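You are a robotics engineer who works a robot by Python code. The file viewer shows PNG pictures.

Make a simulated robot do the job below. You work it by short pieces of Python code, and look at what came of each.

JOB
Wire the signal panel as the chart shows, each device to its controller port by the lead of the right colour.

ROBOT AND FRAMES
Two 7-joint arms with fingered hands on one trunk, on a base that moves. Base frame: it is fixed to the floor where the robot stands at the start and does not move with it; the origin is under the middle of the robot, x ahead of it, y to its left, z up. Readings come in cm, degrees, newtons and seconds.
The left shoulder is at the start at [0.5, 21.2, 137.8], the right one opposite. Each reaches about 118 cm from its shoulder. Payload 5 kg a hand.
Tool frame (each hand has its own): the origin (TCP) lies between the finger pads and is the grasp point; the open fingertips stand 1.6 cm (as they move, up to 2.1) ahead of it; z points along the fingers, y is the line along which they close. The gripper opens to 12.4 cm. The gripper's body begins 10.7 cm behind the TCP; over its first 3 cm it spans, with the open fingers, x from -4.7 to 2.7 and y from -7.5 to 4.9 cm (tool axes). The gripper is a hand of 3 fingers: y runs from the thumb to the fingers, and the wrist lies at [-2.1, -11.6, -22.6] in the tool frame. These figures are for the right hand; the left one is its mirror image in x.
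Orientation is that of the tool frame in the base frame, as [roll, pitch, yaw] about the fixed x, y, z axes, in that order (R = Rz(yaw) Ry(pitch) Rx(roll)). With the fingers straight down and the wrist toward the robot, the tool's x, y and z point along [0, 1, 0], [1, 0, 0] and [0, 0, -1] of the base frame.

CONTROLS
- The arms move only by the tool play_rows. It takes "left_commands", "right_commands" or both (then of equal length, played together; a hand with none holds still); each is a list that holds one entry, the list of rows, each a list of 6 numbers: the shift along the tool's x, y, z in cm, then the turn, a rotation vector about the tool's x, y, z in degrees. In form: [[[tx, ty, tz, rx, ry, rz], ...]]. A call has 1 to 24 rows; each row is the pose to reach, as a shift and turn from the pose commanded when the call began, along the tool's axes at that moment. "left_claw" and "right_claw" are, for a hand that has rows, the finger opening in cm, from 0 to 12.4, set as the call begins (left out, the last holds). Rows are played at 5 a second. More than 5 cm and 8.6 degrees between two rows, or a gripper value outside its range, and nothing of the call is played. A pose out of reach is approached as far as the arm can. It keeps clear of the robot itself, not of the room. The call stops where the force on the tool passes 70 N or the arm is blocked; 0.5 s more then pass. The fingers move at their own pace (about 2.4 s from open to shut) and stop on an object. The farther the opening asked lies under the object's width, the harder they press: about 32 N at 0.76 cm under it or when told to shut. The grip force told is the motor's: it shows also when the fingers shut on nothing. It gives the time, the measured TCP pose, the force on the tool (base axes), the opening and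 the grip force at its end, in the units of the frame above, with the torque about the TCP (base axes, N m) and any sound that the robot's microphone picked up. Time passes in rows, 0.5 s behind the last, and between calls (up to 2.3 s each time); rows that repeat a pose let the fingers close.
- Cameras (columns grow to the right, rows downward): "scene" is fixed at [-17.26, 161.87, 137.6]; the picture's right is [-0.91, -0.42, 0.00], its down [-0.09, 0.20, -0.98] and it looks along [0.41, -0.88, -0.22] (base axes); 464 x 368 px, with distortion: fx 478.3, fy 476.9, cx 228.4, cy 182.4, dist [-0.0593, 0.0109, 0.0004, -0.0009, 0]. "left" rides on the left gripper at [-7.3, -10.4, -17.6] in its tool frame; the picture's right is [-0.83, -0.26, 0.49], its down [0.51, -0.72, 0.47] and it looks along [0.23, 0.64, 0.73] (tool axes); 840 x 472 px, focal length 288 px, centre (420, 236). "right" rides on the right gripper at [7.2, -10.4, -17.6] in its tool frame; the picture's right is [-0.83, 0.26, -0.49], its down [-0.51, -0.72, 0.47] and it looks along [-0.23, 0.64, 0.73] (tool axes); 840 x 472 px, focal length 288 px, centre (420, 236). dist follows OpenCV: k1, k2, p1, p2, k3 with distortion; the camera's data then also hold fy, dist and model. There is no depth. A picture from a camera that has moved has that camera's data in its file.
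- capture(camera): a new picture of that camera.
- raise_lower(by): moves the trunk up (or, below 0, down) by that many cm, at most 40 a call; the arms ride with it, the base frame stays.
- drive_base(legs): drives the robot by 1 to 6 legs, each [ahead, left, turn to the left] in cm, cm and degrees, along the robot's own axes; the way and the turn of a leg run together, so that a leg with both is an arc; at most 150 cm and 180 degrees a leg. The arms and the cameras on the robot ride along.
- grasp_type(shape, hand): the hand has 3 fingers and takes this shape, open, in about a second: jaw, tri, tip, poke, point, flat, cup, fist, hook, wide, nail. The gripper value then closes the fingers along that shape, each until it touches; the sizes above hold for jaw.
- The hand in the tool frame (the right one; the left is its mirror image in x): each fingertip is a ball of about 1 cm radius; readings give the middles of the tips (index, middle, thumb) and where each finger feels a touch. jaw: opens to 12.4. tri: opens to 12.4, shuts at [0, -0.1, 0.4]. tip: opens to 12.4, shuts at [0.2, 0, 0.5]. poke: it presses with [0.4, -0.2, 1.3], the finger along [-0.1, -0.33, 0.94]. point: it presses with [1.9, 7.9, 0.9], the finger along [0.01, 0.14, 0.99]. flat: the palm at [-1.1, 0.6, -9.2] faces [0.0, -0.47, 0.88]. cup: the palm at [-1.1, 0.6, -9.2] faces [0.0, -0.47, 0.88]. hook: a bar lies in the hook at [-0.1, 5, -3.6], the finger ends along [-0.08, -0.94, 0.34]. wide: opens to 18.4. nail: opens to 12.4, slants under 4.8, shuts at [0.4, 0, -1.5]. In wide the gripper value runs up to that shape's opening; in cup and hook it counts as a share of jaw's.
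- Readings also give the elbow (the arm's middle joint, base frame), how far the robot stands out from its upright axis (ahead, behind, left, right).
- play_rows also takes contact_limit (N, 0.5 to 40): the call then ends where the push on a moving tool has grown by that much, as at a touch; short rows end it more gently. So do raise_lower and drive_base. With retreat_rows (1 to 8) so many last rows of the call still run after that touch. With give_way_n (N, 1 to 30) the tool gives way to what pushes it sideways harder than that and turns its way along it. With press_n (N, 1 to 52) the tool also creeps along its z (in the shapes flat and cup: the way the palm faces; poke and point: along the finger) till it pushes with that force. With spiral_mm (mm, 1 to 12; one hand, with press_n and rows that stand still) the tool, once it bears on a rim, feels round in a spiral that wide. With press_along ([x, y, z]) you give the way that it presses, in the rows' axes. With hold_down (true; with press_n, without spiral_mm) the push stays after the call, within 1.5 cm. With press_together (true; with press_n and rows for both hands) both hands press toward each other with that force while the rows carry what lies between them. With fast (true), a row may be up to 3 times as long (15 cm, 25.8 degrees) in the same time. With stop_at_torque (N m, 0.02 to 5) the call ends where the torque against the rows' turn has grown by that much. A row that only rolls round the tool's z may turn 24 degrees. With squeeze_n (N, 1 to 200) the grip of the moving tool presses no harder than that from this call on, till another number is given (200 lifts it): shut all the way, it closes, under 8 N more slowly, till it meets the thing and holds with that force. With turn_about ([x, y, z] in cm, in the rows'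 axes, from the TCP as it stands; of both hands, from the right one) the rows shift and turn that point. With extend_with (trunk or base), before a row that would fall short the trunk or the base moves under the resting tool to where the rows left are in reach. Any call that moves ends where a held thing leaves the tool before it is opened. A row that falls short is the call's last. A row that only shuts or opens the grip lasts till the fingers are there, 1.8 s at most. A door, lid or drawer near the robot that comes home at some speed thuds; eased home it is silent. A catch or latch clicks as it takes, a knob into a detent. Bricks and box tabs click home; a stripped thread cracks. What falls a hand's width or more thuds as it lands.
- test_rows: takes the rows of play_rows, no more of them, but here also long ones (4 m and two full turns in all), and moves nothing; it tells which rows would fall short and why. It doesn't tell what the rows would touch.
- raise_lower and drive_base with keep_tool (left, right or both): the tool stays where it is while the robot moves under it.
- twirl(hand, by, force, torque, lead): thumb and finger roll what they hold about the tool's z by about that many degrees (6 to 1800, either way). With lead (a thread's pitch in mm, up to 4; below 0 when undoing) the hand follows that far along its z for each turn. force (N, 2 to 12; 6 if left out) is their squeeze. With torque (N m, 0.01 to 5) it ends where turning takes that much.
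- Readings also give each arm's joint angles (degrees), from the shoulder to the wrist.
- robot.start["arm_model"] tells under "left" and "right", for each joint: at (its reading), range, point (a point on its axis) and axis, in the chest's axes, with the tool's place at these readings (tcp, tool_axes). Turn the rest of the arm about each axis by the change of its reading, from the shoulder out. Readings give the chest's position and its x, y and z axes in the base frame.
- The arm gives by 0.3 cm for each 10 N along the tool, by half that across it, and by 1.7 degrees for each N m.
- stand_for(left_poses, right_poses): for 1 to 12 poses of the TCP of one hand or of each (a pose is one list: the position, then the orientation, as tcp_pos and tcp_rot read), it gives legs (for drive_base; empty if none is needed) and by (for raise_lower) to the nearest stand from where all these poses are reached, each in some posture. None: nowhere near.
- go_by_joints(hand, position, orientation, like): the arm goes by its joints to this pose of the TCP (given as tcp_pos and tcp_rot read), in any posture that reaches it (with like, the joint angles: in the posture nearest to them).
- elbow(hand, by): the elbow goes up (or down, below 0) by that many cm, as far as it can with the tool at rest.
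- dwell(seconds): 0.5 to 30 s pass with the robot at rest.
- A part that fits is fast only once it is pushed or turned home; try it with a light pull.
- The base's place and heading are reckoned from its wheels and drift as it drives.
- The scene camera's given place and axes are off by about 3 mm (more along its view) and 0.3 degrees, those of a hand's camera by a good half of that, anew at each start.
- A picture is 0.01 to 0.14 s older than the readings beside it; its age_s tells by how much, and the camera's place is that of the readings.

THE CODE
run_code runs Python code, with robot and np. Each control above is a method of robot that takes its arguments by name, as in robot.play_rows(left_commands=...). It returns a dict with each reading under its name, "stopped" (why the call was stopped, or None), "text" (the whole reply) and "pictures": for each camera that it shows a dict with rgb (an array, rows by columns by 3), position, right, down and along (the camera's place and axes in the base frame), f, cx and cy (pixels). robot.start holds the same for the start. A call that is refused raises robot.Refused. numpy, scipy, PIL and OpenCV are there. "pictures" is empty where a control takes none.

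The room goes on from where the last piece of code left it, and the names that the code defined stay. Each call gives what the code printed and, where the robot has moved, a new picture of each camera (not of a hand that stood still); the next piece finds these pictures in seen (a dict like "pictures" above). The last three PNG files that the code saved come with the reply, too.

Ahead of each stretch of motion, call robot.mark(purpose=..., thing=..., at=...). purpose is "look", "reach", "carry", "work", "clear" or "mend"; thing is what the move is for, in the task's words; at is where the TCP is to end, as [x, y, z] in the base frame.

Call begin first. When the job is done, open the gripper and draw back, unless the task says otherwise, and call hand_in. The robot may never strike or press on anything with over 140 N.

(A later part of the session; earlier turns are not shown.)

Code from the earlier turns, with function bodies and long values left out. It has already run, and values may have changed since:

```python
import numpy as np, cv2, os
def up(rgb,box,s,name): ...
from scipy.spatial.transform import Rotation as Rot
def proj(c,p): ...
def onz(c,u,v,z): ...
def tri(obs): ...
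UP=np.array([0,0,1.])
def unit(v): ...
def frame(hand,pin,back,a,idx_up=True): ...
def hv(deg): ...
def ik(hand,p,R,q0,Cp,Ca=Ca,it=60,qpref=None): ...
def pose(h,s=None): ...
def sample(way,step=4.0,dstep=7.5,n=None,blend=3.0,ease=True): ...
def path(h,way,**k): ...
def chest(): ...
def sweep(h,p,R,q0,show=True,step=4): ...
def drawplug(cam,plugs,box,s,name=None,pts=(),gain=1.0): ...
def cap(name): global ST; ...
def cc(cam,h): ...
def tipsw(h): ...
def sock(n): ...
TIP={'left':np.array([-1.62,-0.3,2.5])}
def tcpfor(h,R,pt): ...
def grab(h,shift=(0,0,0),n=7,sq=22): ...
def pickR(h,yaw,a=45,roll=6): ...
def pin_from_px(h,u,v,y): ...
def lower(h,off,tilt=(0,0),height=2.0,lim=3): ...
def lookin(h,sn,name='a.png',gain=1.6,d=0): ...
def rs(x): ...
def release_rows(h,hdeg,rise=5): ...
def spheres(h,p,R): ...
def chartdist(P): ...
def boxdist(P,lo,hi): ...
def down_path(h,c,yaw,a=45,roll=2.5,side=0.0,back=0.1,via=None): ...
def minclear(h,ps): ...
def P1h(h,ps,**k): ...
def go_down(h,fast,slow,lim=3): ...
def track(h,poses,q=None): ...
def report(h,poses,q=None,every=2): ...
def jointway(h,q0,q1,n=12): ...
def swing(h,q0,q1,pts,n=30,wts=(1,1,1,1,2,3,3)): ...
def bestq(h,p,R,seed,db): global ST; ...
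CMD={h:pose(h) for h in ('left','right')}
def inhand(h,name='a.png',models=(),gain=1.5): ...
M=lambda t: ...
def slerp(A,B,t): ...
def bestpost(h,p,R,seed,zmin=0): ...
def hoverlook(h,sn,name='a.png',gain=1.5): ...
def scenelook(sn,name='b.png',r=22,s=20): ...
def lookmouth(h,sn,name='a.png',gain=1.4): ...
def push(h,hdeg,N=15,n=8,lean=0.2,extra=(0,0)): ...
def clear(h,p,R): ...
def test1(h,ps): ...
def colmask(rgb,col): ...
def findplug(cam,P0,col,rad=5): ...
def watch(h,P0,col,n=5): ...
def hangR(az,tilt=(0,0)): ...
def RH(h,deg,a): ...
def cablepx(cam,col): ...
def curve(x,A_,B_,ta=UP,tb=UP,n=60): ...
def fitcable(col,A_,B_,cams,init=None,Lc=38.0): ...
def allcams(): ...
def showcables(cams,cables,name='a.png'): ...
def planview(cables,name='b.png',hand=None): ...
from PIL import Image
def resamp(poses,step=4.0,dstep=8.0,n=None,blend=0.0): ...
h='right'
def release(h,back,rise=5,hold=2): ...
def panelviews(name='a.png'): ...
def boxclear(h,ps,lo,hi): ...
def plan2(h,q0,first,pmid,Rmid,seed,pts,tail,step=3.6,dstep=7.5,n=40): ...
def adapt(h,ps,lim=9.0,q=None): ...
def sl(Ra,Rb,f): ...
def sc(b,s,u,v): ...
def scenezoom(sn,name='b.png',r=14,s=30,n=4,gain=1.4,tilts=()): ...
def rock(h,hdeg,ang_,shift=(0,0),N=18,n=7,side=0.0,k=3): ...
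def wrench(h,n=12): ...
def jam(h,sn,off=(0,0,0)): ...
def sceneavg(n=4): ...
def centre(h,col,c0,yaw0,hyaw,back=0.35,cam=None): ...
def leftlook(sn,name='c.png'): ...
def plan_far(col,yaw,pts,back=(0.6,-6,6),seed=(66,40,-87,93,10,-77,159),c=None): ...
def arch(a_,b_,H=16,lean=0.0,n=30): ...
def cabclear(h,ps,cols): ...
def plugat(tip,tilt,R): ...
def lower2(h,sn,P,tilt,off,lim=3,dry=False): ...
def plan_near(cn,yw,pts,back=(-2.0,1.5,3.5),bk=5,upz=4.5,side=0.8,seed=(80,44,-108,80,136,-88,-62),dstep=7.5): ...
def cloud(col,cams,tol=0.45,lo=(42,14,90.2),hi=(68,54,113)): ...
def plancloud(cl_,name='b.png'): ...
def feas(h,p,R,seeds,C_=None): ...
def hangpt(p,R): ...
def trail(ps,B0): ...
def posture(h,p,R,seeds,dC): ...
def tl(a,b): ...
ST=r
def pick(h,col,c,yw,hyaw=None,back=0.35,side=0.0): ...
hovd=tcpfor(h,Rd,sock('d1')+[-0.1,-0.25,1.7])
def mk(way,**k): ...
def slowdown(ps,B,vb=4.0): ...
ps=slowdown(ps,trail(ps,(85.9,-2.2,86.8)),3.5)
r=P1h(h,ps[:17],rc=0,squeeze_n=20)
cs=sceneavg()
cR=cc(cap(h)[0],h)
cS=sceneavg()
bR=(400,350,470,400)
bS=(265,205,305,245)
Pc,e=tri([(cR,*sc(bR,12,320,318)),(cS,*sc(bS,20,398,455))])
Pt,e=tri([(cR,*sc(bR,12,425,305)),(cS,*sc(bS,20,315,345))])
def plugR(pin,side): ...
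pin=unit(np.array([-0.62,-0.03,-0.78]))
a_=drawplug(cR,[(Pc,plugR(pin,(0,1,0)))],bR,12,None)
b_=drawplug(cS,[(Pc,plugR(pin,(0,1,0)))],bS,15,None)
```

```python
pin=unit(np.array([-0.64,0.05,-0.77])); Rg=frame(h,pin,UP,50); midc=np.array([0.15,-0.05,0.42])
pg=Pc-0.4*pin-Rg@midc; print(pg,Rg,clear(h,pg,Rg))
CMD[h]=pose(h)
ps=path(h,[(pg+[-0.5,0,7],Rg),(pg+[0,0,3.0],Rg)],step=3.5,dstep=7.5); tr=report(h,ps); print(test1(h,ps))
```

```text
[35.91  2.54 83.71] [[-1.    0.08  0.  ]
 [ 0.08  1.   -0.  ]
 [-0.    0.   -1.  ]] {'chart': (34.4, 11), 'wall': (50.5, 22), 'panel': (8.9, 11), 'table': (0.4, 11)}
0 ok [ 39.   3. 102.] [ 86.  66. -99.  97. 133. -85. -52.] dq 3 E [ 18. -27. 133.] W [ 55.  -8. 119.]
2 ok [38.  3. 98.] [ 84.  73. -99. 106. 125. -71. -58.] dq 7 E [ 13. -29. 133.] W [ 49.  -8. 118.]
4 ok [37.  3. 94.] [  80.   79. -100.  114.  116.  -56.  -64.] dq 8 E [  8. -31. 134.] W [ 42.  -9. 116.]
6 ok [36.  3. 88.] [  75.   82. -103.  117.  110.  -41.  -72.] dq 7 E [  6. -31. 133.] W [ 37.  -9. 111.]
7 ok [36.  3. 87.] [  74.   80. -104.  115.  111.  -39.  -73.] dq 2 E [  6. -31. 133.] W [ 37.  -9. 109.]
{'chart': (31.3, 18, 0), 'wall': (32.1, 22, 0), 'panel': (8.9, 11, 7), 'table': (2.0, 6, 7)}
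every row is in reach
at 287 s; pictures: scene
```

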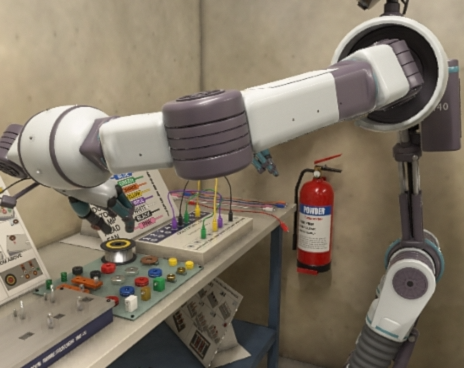

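```python
print(ST['stands out'],ST['right_elbow'],ST['robot x, y, heading'])
# wall: floor/wall line and the corner line from stored pictures
cS=sceneavg()
for uv in ((340,352),(352,356),(300,345)): print(onz(cS,*uv,0))
# corner line of the room in the scene picture, intersected with the back wall x=93.3
for uv in ((201,20),(201,60),(202,85)):
    P=onz(cS,*uv,150 if uv[1]<70 else 140); o=cS['position']; d=P-o; print(o+d*(93.3-o[0])/d[0])
for q_,E_ in sweep(h,pg,Rg,tr[-1]['q'],show=False)[::2]: print(np.round(q_),np.round(E_))
```

```text
[67.9, 26.0, 75.2, 71.3] [19.0, -25.94, 133.08] [-3.79, 36.88, -0.1]
[ 23.69 -57.15   0.  ]
[ 17.38 -56.05   0.  ]
[ 44.2  -55.02   0.  ]
[ 93.3  -42.08 162.7 ]
[ 93.3  -41.62 144.47]
[ 93.3  -42.31 132.83]
[ 105.   72. -144.  113.  126.  -28.  -85.] [ 13. -30. 137.]
[  97.   75. -134.  113.  120.  -31.  -81.] [ 11. -30. 135.]
[  87.   77. -122.  113.  116.  -33.  -78.] [  9. -30. 134.]
[  77.   78. -111.  113.  113.  -36.  -76.] [  8. -31. 132.]
[ 67.  79. -99. 113. 110. -38. -75.] [  7. -31. 131.]
[ 57.  79. -87. 113. 108. -40. -74.] [  6. -31. 130.]
[ 46.  78. -75. 113. 106. -42. -73.] [  5. -31. 128.]
[ 36.  78. -64. 113. 104. -45. -72.] [  4. -30. 127.]
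[ 26.  76. -52. 113. 102. -47. -71.] [  3. -30. 125.]
[ 16.  74. -40. 113.  99. -51. -70.] [  1. -30. 123.]
[  8.  70. -29. 113.  95. -56. -69.] [ -0. -29. 120.]
[  2.  64. -18. 113.  91. -63. -69.] [ -2. -27. 116.]
[ -2.  56.  -9. 113.  86. -71. -69.] [ -4. -24. 111.]
[ -3.  48.  -1. 113.  81. -81. -70.] [ -6. -20. 105.]
[ -3.  38.   5. 113.  75. -90. -72.] [ -7. -14. 101.]
[  -1.   29.   11.  113.   69. -100.  -75.] [-6. -9. 96.]
[   1.   21.   17.  113.   62. -109.  -79.] [-5. -2. 93.]
at 287 s; pictures: none, as the robot has not moved
```

```python
for a_ in (50,58):
  for ro in (-30,0,30,50):
    bk=Rot.from_rotvec(np.radians(ro)*pin).as_matrix()@UP; R_=frame(h,pin,bk,a_); p_=Pc-0.4*pin-R_@midc
    ps_=path(h,[(p_+[-0.5,0,7],R_),(p_,R_)],step=3.5,dstep=7.5); t_=track(h,ps_); print(a_,ro,np.round(R_[:,2],2),'Emin',min(round(x['E'][1]) for x in t_),np.round(t_[-1]['q']),np.round(t_[-1]['W']),clear(h,p_,R_)['table'],all(x['ok'] for x in t_))
```

```text
50 -30 [-0.04  0.33 -0.94] Emin -31 [  65.   73.  -98.   98.  141.  -60. -120.] [ 42. -15. 101.] (0.6, 3) True
50 0 [ 0. -0. -1.] Emin -31 [  72.   78. -105.  113.  112.  -37.  -75.] [ 37.  -9. 106.] (0.4, 11) True
50 30 [-0.09 -0.32 -0.94] Emin -31 [  77.   76. -110.  122.   61.  -43.   -8.] [ 35.  -1. 109.] (-1.3, 11) True
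50 50 [-0.21 -0.48 -0.85] Emin -30 [  79.   69. -112.  125.   47.  -60.   21.] [ 35.   5. 109.] (-1.3, 8) True
58 -30 [-0.17  0.28 -0.95] Emin -30 [  66.   70.  -98.   95.  138.  -66. -113.] [ 45. -13. 101.] (0.0, 3) True
58 0 [-0.14  0.01 -0.99] Emin -31 [  72.   75. -104.  108.  116.  -45.  -74.] [ 40.  -9. 106.] (-0.2, 11) True
58 30 [-0.21 -0.25 -0.95] Emin -31 [  79.   74. -110.  118.   75.  -43.  -15.] [ 37.  -3. 109.] (-1.3, 11) True
58 50 [-0.31 -0.38 -0.87] Emin -30 [  81.   70. -112.  121.   57.  -56.   17.] [ 37.   3. 109.] (-1.3, 8) True
at 287 s; pictures: none, as the robot has not moved
```

```python
robot.mark(purpose='mend',thing='red lead plug hanging at the table edge',at=[float(x) for x in pg])
r=robot.drive_base(legs=[[0,5,0]]); ST=r; print(r['stopped'],r['robot x, y, heading'])
for k in ('left','right'): CMD[k]=pose(k)
ps=path(h,[(pg+[-0.5,0.8,8],Rg),(pg+[0,0.8,3.5],Rg)],step=3.5,dstep=7.5); tr=report(h,ps); t=test1(h,ps); print(t)
if min(x['E'][1] for x in tr)>-27.5 and 'every' in t:
    r=P1h(h,ps,rc=4.0)
    cR=cc(cap(h)[0],h); cS=sceneavg(); bR=(370,270,450,340)
    a_=drawplug(cR,[(Pc,plugR(pin,(0,1,0)))],bR,10,None,pts=tipsw(h)); b_=drawplug(cS,[(Pc,plugR(pin,(0,1,0)))],(265,200,305,240),17.5,None,pts=tipsw(h))
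    Image.fromarray(np.hstack([a_,b_])).save('a.png')
```

```text
None [-4.02, 41.55, -0.4]
0 ok [ 39.   8. 103.] [ 86.  67. -99.  97. 133. -85. -52.] dq 3 E [ 18. -22. 133.] W [ 55.  -3. 119.]
2 ok [38.  7. 99.] [ 84.  73. -99. 104. 126. -75. -59.] dq 6 E [ 13. -24. 134.] W [ 50.  -5. 119.]
4 ok [37.  5. 96.] [  82.   79. -100.  110.  120.  -62.  -66.] dq 6 E [  8. -26. 134.] W [ 44.  -6. 117.]
6 ok [36.  4. 92.] [  78.   85. -101.  115.  116.  -48.  -76.] dq 8 E [  3. -27. 135.] W [ 38.  -8. 114.]
8 ok [36.  3. 87.] [  74.   83. -103.  112.  117.  -42.  -81.] dq 1 E [  4. -26. 134.] W [ 37.  -8. 110.]
{'chart': (29.4, 22, 0), 'wall': (32.1, 22, 0), 'panel': (8.2, 11, 8), 'table': (2.0, 6, 8)}
every row is in reach
right err [ 0.05 -0.08  0.16] 0.31
t 291.4 stopped: None
right p [35.96, 3.26, 87.37] rot [179.9, 0.0, 175.3] F [0.6, 0.2, -0.7] w 3.87 g 0.0 q [70.9, 83.1, -99.5, 112.1, 115.9, -42.9, -80.1] elb [3.75, -26.59, 133.52]
  | right joints allow a turn about the tool's z of: [30.0, -150.0]
  | stops so far: 1
at 291 s; pictures: scene, right, left, a.png
```

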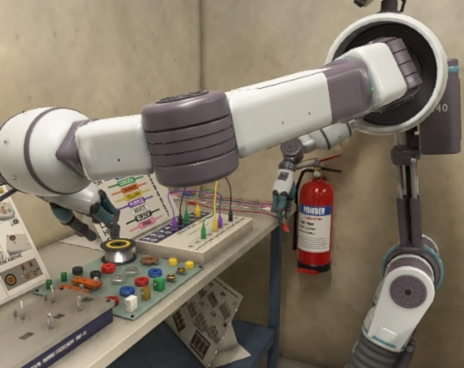

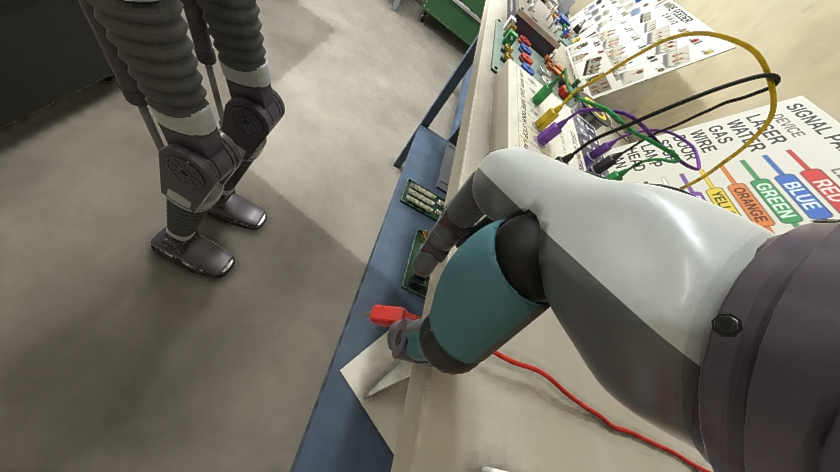

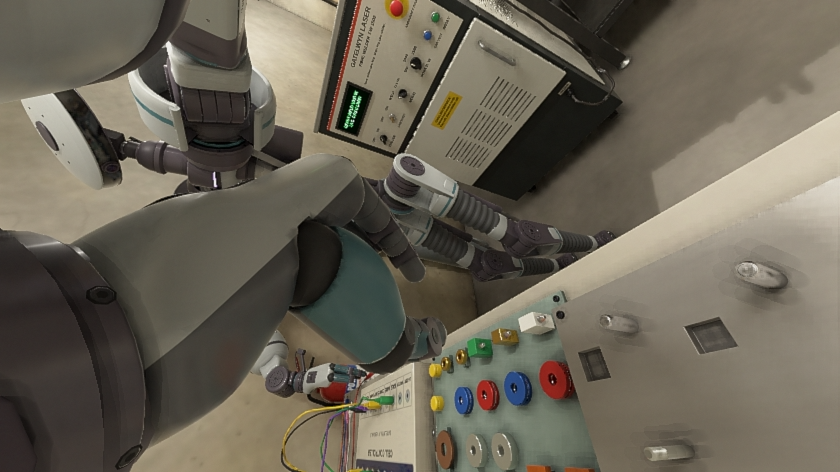

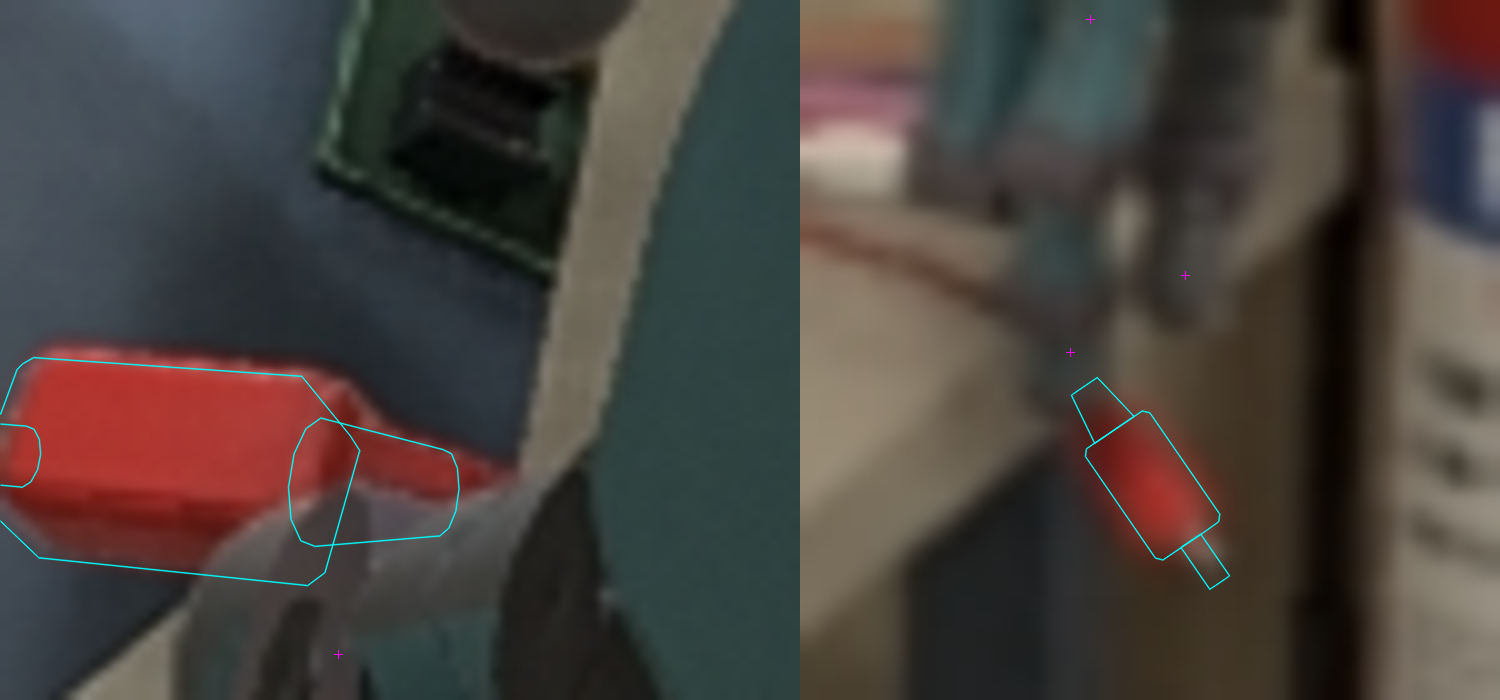

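```python
uv=proj(cR,Pc)+[2.0,-0.9]; Pc2,e=tri([(cR,*uv),(cS,*proj(cS,Pc))]); print(Pc2,e)
pg=Pc2-0.35*pin-Rg@midc
ps=path(h,[(pg+[0,0,1.2],Rg),(pg,Rg)],step=1.5,blend=0.5)
r=P1h(h,ps,rc=3.0,quiet=True); print(r['stopped'],pose(h)[0]-pg)
cR=cc(cap(h)[0],h); cS=sceneavg(); bR=(370,260,450,330)
a_=drawplug(cR,[(Pc2,plugR(pin,(0,1,0)))],bR,10,None,pts=tipsw(h)); b_=drawplug(cS,[(Pc2,plugR(pin,(0,1,0)))],(265,205,305,245),17.5,None,pts=tipsw(h))
Image.fromarray(np.hstack([a_,b_])).save('a.png'); t=np.array(tipsw(h)); print((t[0]+t[2])/2-Pc2)
```

```text
[35.55  2.61 83.05] [0.08, 0.08]
None [ 0.16 -0.23  0.07]
[ 0.45 -0.29  0.39]
at 293 s; pictures: scene, right, a.png
```

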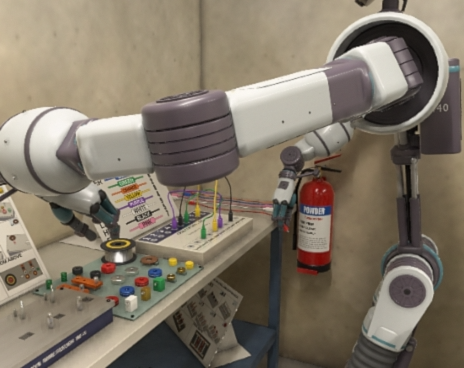

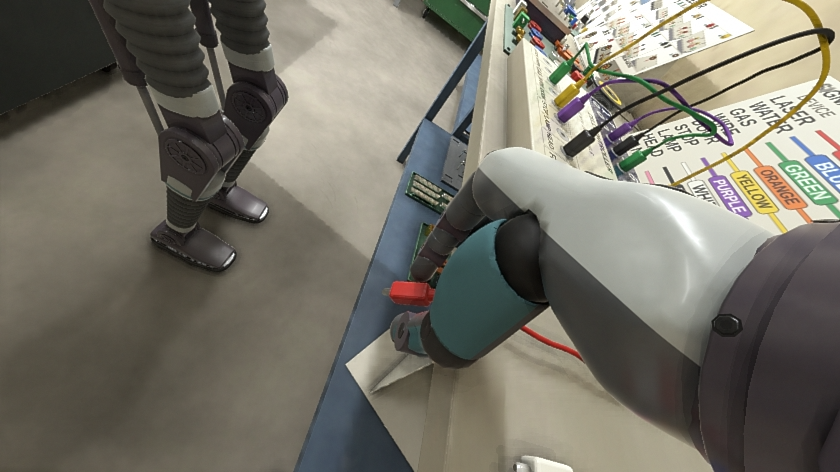

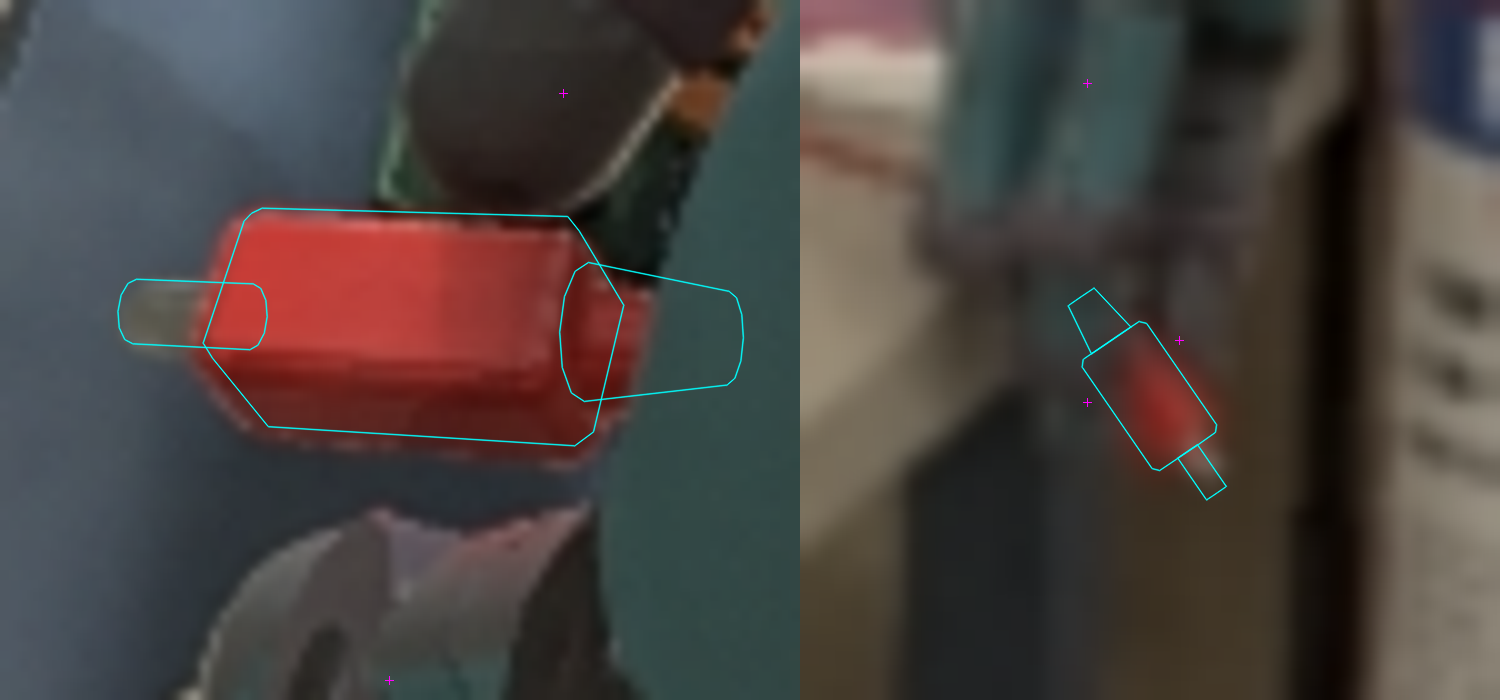

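```python
p2=pose(h)[0]+[-0.35,0.2,-0.08]; CMD[h]=(CMD[h][0],Rg); p2c=CMD[h][0]+[-0.35,0.2,-0.08]
r=P1h(h,[(p2c,Rg)]*5,rc=0,squeeze_n=20); print(r['right_fingertips'])
tc=inhand(h,'a.png',gain=1.6); cS=sceneavg(); drawplug(cS,[],(265,205,305,245),17.5,'b.png',pts=tipsw(h))
```

```text
right err [ 0.02 -0.34  0.02] 0.31
t 294.8 stopped: None
right p [35.59, 2.49, 83.68] rot [179.9, 0.0, 175.3] F [-0.9, 0.4, -0.3] w 1.12 g 20.1 q [70.3, 81.0, -103.4, 108.6, 118.3, -39.9, -84.7] elb [5.32, -25.76, 132.57]
  | left_mean force: [-0.12, -0.07, 0.03]
  | right_mean force: [0.03, -0.11, -0.05]
  | right_touch: [[0.25, 0.68, 0.52], -, [0.03, -0.69, 0.25]]
  | right joints allow a turn about the tool's z of: [30.0, -150.0]
  | stops so far: 1
[[0.32, 1.33, 0.5], [-1.35, -0.27, -7.03], [-0.1, -1.51, 0.34]]
at 295 s; pictures: scene, right, a.png, b.png
```

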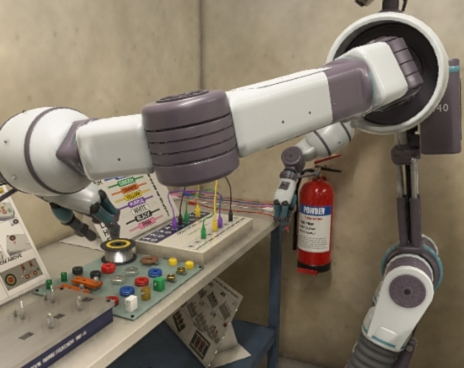

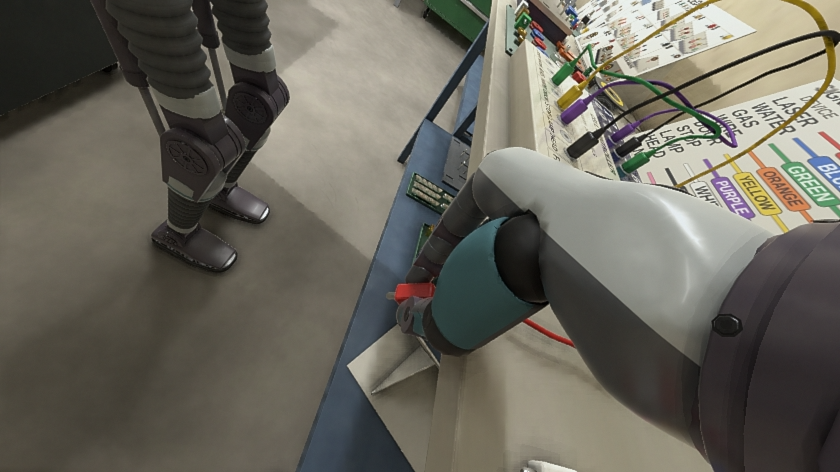

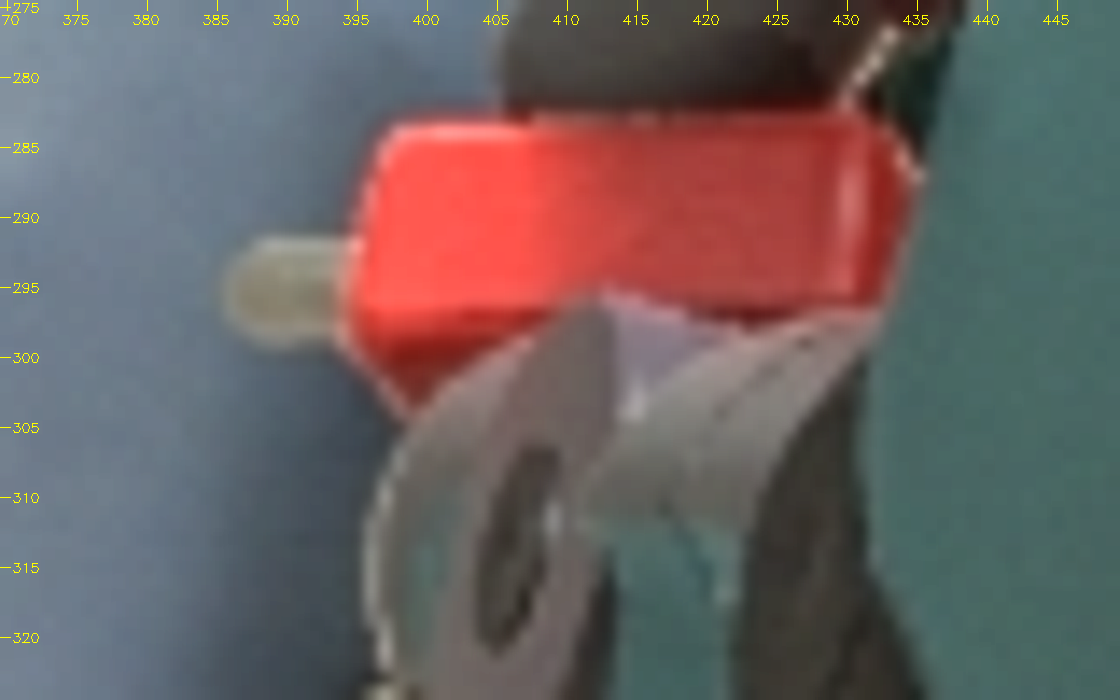

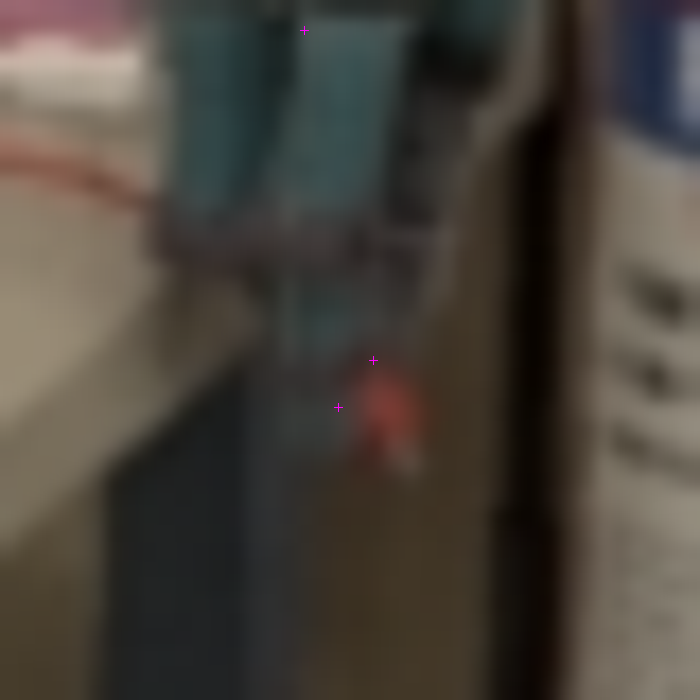

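```python
p,R=CMD[h]; C,A=chest(); TIP['right']=np.array([1.55,-0.35,2.3])
Rd=tl(-5,0)@RH(h,106,50); hovd=tcpfor(h,Rd,sock('d1')+[-0.1,-0.25,1.6])
def hangpt(p,R,a=50):
    s_,c_=np.sin(np.radians(a)),np.cos(np.radians(a)); pin=R@np.array([c_,0,s_]); back=R@np.array([s_,0,-c_]); tail=p-1.8*pin; d=-pin
    hz=d*[1,1,0]; dirn=unit(hz+(-back*[1,1,0])*max(d[2],0)+1e-6)
    return tail+dirn*5.5,38.5-4.5*max(d[2],0)+1.5*max(-d[2],0)
pa=np.array([36.5,5,97.]); Ra=frame(h,unit(hv(185)*0.9-UP*0.45),UP,50); qa=track(h,sample([CMD[h],(p+[-0.3,0,4],R),(pa,Ra)]))[-1]['q']
pb=np.array([35,47,106.]); qb,ok=ik(h,pb,Rd,np.array([109,-8,-118,122,63,-105,100.]),C,A)
sw=swing(h,qa,qb,[pa,(32,9,118),(30,18,123),(30.5,33,121),pb],n=50)
ps=adapt(h,sample([CMD[h],(p+[-0.3,0,4],R)]+sw+[(hovd+[-6,0,1.5],Rd),(hovd,Rd)],step=4.0,dstep=7.5,blend=2.5),10)
B0=(76,-0.5,86.8); ps=slowdown(ps,trail(ps,B0),3.2)
tr=track(h,ps); B=trail(ps,B0)
for i,t in enumerate(tr):
    if i%2==0 or not t['ok']: print(i,t['ok'],np.round(ps[i][0]),np.round(t['q']),round(t['dq']),'E',np.round(t['E']),'W',np.round(t['W']),'B',np.round(B[i]))
print(len(ps),test1(h,ps[:24]),test1(h,ps[::2]),minclear(h,ps))
```

```text
0 True [35.  2. 86.] [  72.   82. -103.  110.  117.  -41.  -83.] 2 E [  4. -26. 133.] W [ 37.  -9. 108.] B [76. -0. 87.]
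2 True [36.  4. 92.] [  77.   80. -100.  110.  119.  -58.  -75.] 9 E [  7. -26. 134.] W [ 42.  -8. 114.] B [76. -0. 87.]
4 True [36.  5. 97.] [ 82.  75. -99. 106. 123. -73. -67.] 7 E [ 11. -25. 134.] W [ 47.  -5. 118.] B [76. -0. 87.]
6 True [ 35.   6. 104.] [ 88.  75. -98. 112. 119. -79. -51.] 9 E [ 11. -25. 135.] W [ 47.  -2. 124.] B [71.  1. 87.]
8 True [ 34.   7. 110.] [ 94.  76. -95. 120. 114. -84. -34.] 8 E [ 11. -25. 137.] W [ 45.   2. 132.] B [65.  2. 87.]
10 True [ 33.   9. 115.] [100.  76. -93. 126. 110. -88. -20.] 6 E [ 11. -25. 139.] W [ 42.   6. 138.] B [59.  3. 87.]
12 True [ 32.  10. 118.] [103.  74. -92. 131. 107. -92.  -9.] 5 E [ 12. -25. 140.] W [ 39.  10. 142.] B [53.  5. 87.]
14 True [ 31.  13. 120.] [106.  70. -91. 135. 104. -95.  -1.] 4 E [ 16. -23. 141.] W [ 37.  15. 145.] B [48.  7. 87.]
16 True [ 31.  15. 121.] [108.  65. -91. 138. 102. -97.   6.] 3 E [ 19. -21. 143.] W [ 35.  20. 146.] B [42. 11. 87.]
18 True [ 30.  17. 122.] [ 110.   59.  -91.  140.   99. -100.   14.] 4 E [ 23. -19. 145.] W [ 33.  24. 146.] B [37. 17. 87.]
20 True [ 30.  22. 122.] [ 112.   48.  -93.  143.   94. -103.   26.] 7 E [ 30. -12. 147.] W [ 29.  32. 146.] B [37. 22. 88.]
21 False [ 30.  25. 122.] [ 113.   40.  -94.  144.   91. -105.   34.] 8 E [ 33.  -8. 149.] W [ 27.  36. 145.] B [37. 25. 88.]
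22 False [ 30.  29. 121.] [ 113.   33.  -95.  144.   87. -107.   43.] 9 E [ 36.  -3. 150.] W [ 25.  40. 144.] B [37. 28. 88.]
23 False [ 31.  32. 120.] [ 113.   26.  -97.  144.   83. -108.   52.] 9 E [ 39.   2. 150.] W [ 23.  43. 142.] B [37. 31. 87.]
24 True [ 31.  35. 119.] [ 112.   21.  -99.  143.   79. -110.   61.] 9 E [ 41.   7. 150.] W [ 22.  46. 140.] B [37. 33. 86.]
26 True [ 33.  40. 114.] [ 108.   12. -105.  139.   69. -114.   77.] 8 E [ 43.  14. 147.] W [ 21.  50. 134.] B [37. 36. 81.]
28 True [ 34.  44. 109.] [ 107.    3. -112.  135.   62. -115.   93.] 8 E [ 44.  21. 145.] W [ 20.  54. 128.] B [36. 39. 77.]
30 True [ 36.  47. 104.] [ 104.   -3. -119.  129.   55. -115.  104.] 4 E [ 44.  26. 143.] W [ 20.  57. 122.] B [37. 42. 72.]
32 True [40. 50. 99.] [ 101.   -5. -124.  120.   49. -110.  102.] 4 E [ 44.  27. 140.] W [ 24.  59. 116.] B [39. 43. 87.]
34 True [46. 50. 95.] [  99.   -5. -127.  112.   46. -103.   97.] 4 E [ 44.  27. 138.] W [ 30.  60. 112.] B [39. 43. 87.]
36 right hand would fall short: row 22, 23, 24 (row 22: joint 4 at its end (1 is at the shoulder); short by 2.1 cm and 4.0 degrees; the last pose is in reach with the trunk moved by -15.0 cm; with extend right hand would fall short: row 12, 13 (row 12: joint 4 at its end (1 is at the shoulder); short by 5.4 cm and 10.0 degrees; another posture of the arm reaches the last pose; with extend_with the rob {'chart': (22.2, 11, 35), 'wall': (39.0, 11, 35), 'panel': (2.6, 0, 35), 'table': (2.0, 11, 0)}
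at 295 s; pictures: scene
```

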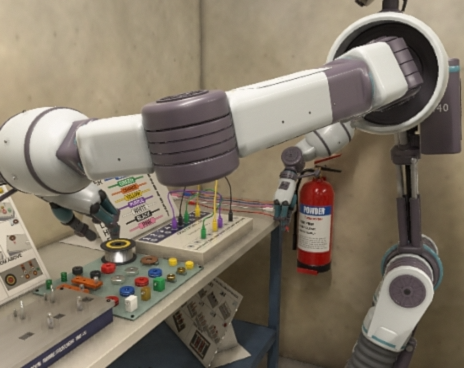

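```python
def plan_front(pa,Ra,first,B0,hovd,Rd,pts,pb,seed=(109,-8,-118,122,63,-105,100.)):
    C,A=chest(); qa=track(h,sample([CMD[h]]+first+[(pa,Ra)]))[-1]['q']; qb,ok=ik(h,pb,Rd,np.array(seed),C,A); assert ok
    sw=swing(h,qa,qb,[pa]+[np.array(x,float) for x in pts]+[pb],n=50)
    ps=adapt(h,sample([CMD[h]]+first+sw+[(hovd+[-6,0,1.5],Rd),(hovd,Rd)],step=4.0,dstep=7.5,blend=2.5),10)
    ps=slowdown(ps,trail(ps,B0),3.2); tr=track(h,ps); B=trail(ps,B0)
    for i,t in enumerate(tr):
        if i%2==0 or not t['ok']: print(i,t['ok'],np.round(ps[i][0]),np.round(t['q']),round(t['dq']),'E',np.round(t['E']),'W',np.round(t['W']),'B',np.round(B[i]))
    print(len(ps),test1(h,ps[:24]),'|',test1(h,ps[1::2]),minclear(h,ps)); return ps
ps=plan_front(np.array([36.5,5,101.]),frame(h,hv(190),UP,45),[(p+[-0.3,0,4],R)],B0,hovd,Rd,[(32,9,119),(30.5,18,123.5),(31.5,33,121)],np.array([36,48,106.]))
```

```text
0 True [35.  2. 86.] [  72.   82. -103.  110.  117.  -42.  -83.] 2 E [  4. -26. 133.] W [ 37.  -9. 108.] B [76. -0. 87.]
2 True [36.  3. 91.] [  77.   80. -100.  108.  119.  -59.  -74.] 9 E [  7. -26. 133.] W [ 42.  -8. 113.] B [76. -0. 87.]
4 True [36.  4. 95.] [  81.   73. -100.  103.  124.  -75.  -68.] 8 E [ 12. -24. 133.] W [ 48.  -6. 115.] B [76. -0. 87.]
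6 True [36.  5. 99.] [  83.   67. -100.   96.  130.  -90.  -63.] 7 E [ 17. -22. 132.] W [ 54.  -4. 116.] B [76. -0. 87.]
8 True [ 35.   6. 106.] [  89.   66. -101.  102.  128.  -96.  -48.] 9 E [ 19. -22. 135.] W [ 55.   1. 122.] B [71.  1. 87.]
10 True [ 34.   7. 112.] [  97.   66. -101.  111.  122.  -99.  -31.] 8 E [ 18. -22. 138.] W [ 52.   6. 130.] B [66.  2. 87.]
12 True [ 33.   9. 117.] [ 103.   66. -100.  119.  118. -101.  -18.] 6 E [ 18. -22. 140.] W [ 48.  11. 136.] B [60.  4. 87.]
14 True [ 32.  11. 120.] [ 107.   63.  -99.  124.  114. -103.   -8.] 5 E [ 20. -21. 142.] W [ 45.  16. 140.] B [54.  6. 87.]
16 True [ 31.  14. 121.] [ 110.   58.  -99.  129.  111. -105.    1.] 4 E [ 23. -18. 144.] W [ 42.  22. 143.] B [48.  9. 87.]
18 True [ 31.  16. 122.] [ 112.   53.  -99.  132.  108. -106.    8.] 3 E [ 26. -16. 146.] W [ 39.  27. 144.] B [43. 13. 87.]
20 True [ 31.  19. 123.] [ 114.   48.  -99.  135.  105. -107.   15.] 4 E [ 29. -13. 148.] W [ 37.  31. 144.] B [38. 20. 87.]
22 True [ 31.  22. 123.] [ 115.   39. -100.  137.  101. -108.   26.] 6 E [ 33.  -7. 150.] W [ 33.  37. 144.] B [38. 24. 87.]
24 True [ 31.  29. 122.] [ 116.   28. -101.  139.   93. -108.   41.] 8 E [ 38.   1. 152.] W [ 28.  43. 142.] B [38. 29. 87.]
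26 True [ 32.  34. 119.] [ 116.   18. -103.  138.   85. -109.   57.] 8 E [ 40.   9. 153.] W [ 25.  48. 140.] B [38. 34. 86.]
28 True [ 33.  39. 115.] [ 113.   10. -107.  136.   76. -111.   73.] 8 E [ 42.  15. 151.] W [ 23.  52. 134.] B [38. 36. 82.]
30 True [ 35.  43. 111.] [ 109.    3. -112.  133.   66. -113.   89.] 7 E [ 43.  21. 147.] W [ 21.  55. 129.] B [38. 39. 78.]
32 True [ 36.  48. 106.] [ 105.   -2. -117.  129.   56. -115.  102.] 6 E [ 44.  26. 144.] W [ 20.  57. 123.] B [37. 42. 74.]
34 True [40. 50. 99.] [ 101.   -5. -123.  121.   50. -110.  102.] 4 E [ 44.  27. 140.] W [ 24.  59. 116.] B [39. 43. 87.]
36 True [46. 50. 95.] [  99.   -5. -127.  112.   46. -103.   97.] 4 E [ 44.  27. 138.] W [ 29.  60. 112.] B [39. 43. 87.]
38 every row is in reach | every row is in reach {'chart': (22.2, 11, 37), 'wall': (32.2, 22, 7), 'panel': (2.6, 0, 37), 'table': (2.1, 11, 0)}
at 295 s; pictures: scene
```

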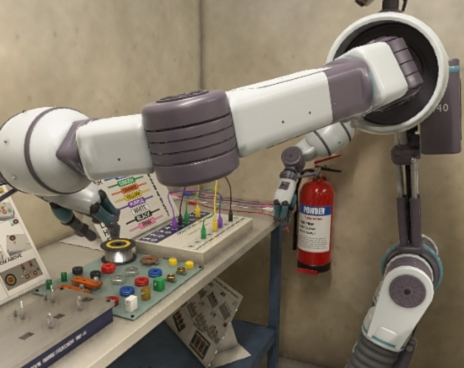

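```python
robot.mark(purpose='carry',thing='red lead plug to the LASER socket',at=[float(x) for x in hovd])
r=P1h(h,ps[:18]); print(r['right_fingertips'])
cs=sceneavg(); up(cs['rgb'],(160,90,330,260),6,'a.png'); cl=cap('left')[0]; up(cl['rgb'],(230,300,450,472),5,'b.png')
```

```text
right err [-0.24  0.28 -0.05] 0.48
t 299.0 stopped: None
right p [30.8, 15.15, 121.83] rot [-123.4, -8.9, 158.8] F [0.0, 0.1, 0.6] w 1.12 g 20.0 q [112.5, 55.6, -99.9, 131.3, 109.3, -105.3, 5.1] elb [25.03, -17.22, 145.23]
  | right_touch: [[0.18, 0.74, 0.52], -, [0.02, -0.68, 0.23]]
  | right joints allow a turn about the tool's z of: [70.0, -120.0]
  | stops so far: 1
[[0.32, 1.33, 0.5], [-1.31, -0.31, -7.13], [-0.04, -1.36, 0.3]]
at 300 s; pictures: scene, right, a.png, b.png
```

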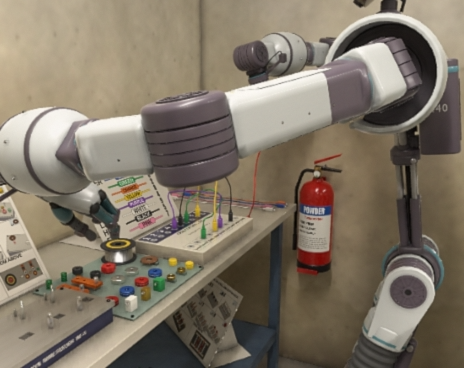

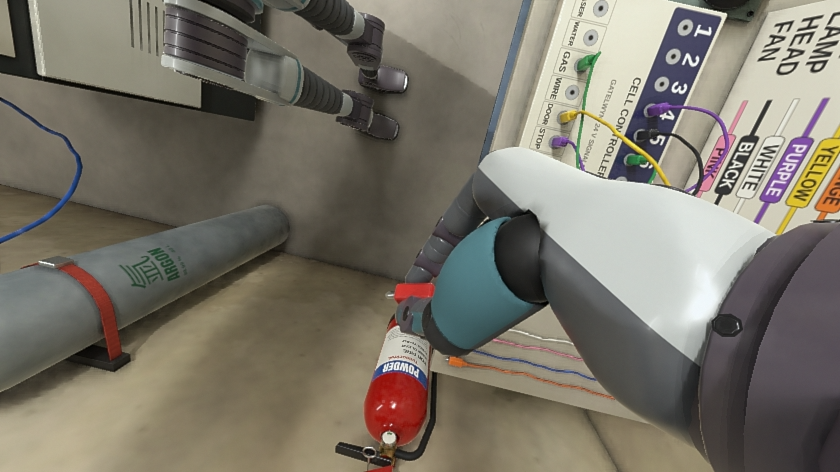

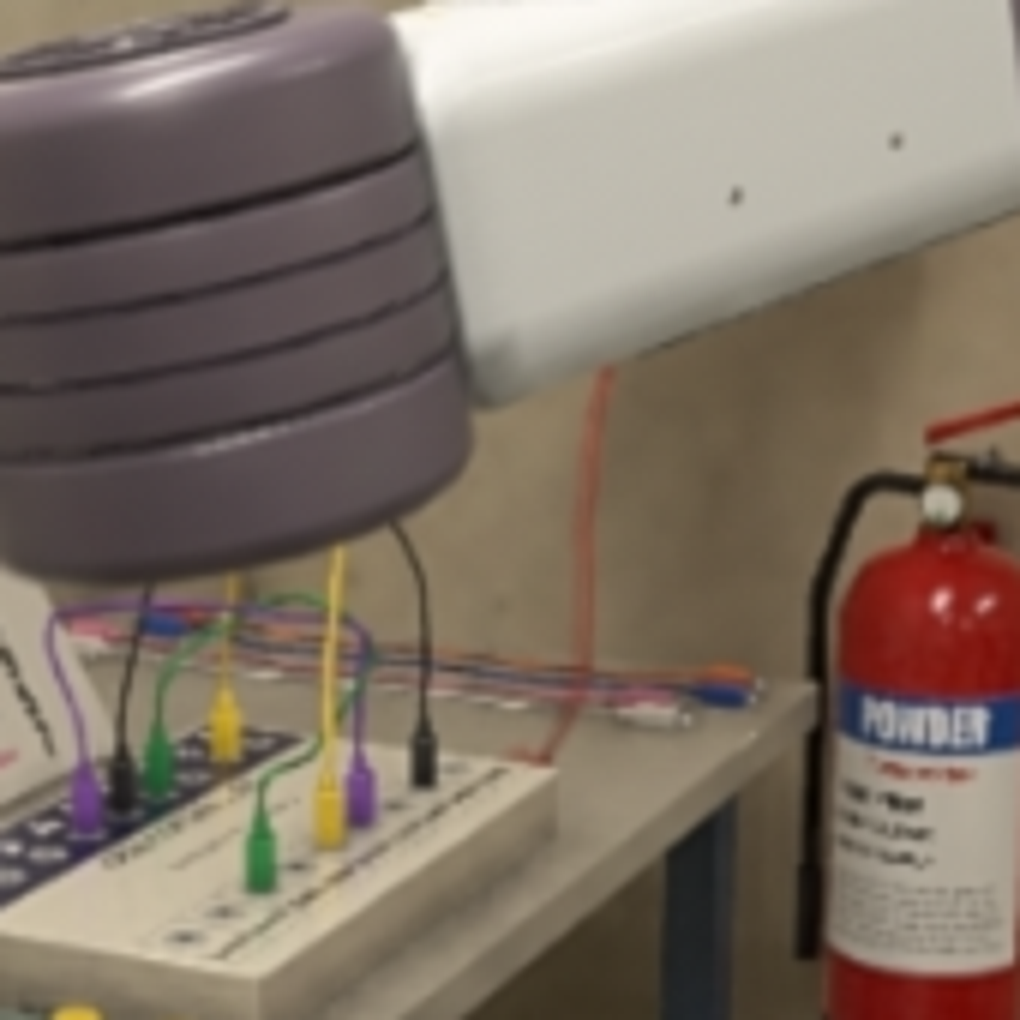

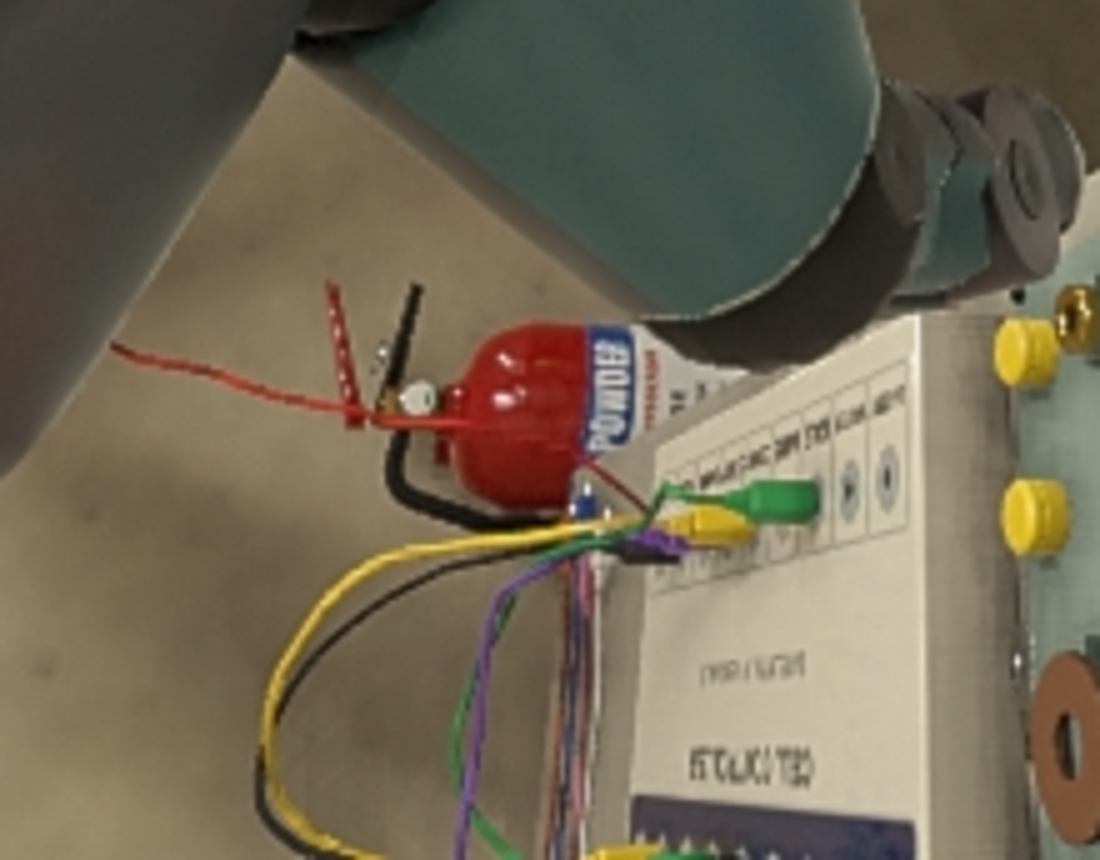

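```python
p,R=CMD[h]
ps=plan_front(np.array([27.0,20,127.]),R,[(np.array([27.5,15.5,126.]),R)],(46,10,86.8),hovd,Rd,[(28,32,125),(31.5,42,116)],np.array([36,49,106.]))
```

```text
0 True [ 30.  15. 123.] [ 114.   56.  -99.  133.  112. -106.    7.] 2 E [ 25. -17. 146.] W [ 39.  25. 145.] B [37. 16. 87.]
2 True [ 27.  20. 127.] [ 117.   50.  -96.  135.  118. -105.   14.] 5 E [ 28. -14. 149.] W [ 36.  30. 148.] B [34. 21. 90.]
4 True [ 27.  25. 126.] [ 119.   38.  -97.  137.  113. -104.   27.] 6 E [ 33.  -6. 153.] W [ 32.  38. 148.] B [34. 26. 90.]
6 True [ 28.  31. 125.] [ 122.   27.  -98.  138.  105. -103.   40.] 7 E [ 37.   2. 156.] W [ 28.  44. 146.] B [35. 31. 90.]
8 True [ 29.  36. 122.] [ 122.   17. -102.  137.   96. -102.   56.] 8 E [ 39.   9. 157.] W [ 25.  49. 143.] B [36. 35. 88.]
10 True [ 31.  40. 117.] [ 121.    9. -106.  136.   86. -102.   72.] 8 E [ 41.  16. 156.] W [ 23.  53. 138.] B [36. 38. 84.]
12 True [ 33.  44. 113.] [ 118.    2. -112.  133.   77. -104.   87.] 8 E [ 42.  22. 154.] W [ 21.  56. 133.] B [37. 40. 80.]
14 True [ 35.  47. 108.] [ 115.   -5. -118.  130.   67. -107.  102.] 7 E [ 42.  28. 151.] W [ 20.  57. 126.] B [37. 42. 76.]
16 True [ 38.  50. 102.] [ 110.   -9. -124.  124.   58. -106.  108.] 4 E [ 43.  31. 147.] W [ 22.  59. 119.] B [39. 44. 70.]
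18 True [42. 50. 96.] [ 106.  -10. -130.  116.   53. -101.  106.] 4 E [ 43.  31. 143.] W [ 26.  60. 113.] B [39. 44. 87.]
20 True [48. 50. 94.] [ 105.   -9. -132.  110.   51.  -95.  101.] 2 E [ 43.  30. 143.] W [ 31.  60. 112.] B [39. 44. 87.]
21 every row is in reach | every row is in reach {'chart': (22.2, 11, 20), 'wall': (39.0, 11, 20), 'panel': (2.6, 0, 20), 'table': (6.6, 0, 20)}
at 300 s; pictures: scene
```

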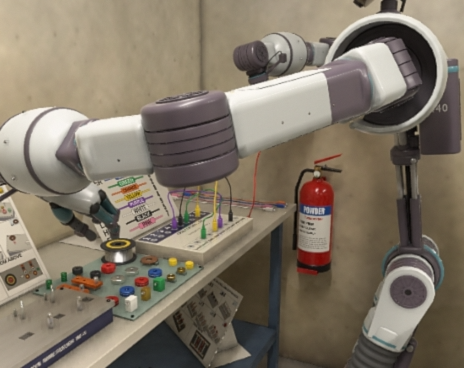

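```python
pre_=sample([CMD[h]]+ps[:3],step=1.8,dstep=4,blend=1.0,ease=False)
r=P1h(h,pre_+ps[3:7])
ims=[]
for i in range(4):
    c_,r_=cap('scene'); ims.append(cv2.resize(np.asarray(c_['rgb'])[140:270,200:300],None,fx=4,fy=4,interpolation=cv2.INTER_CUBIC)); print(r_.get('taken'))
Image.fromarray(np.hstack(ims)).save('a.png')
```

```text
right err [ 0.19 -0.2   0.25] 0.44
t 303.2 stopped: None
right p [28.25, 30.6, 125.02] rot [-124.1, 18.3, 159.4] F [-0.1, -0.5, -0.5] w 1.12 g 20.3 q [124.4, 27.2, -100.7, 137.6, 105.8, -100.1, 39.0] elb [35.91, 1.85, 157.63]
  | right_touch: [[0.26, 0.68, 0.35], -, [0.04, -0.72, 0.27]]
  | right joints allow a turn about the tool's z of: [140.0, -200.0]
  | stops so far: 1
at 303 s; pictures: scene, right, a.png
```

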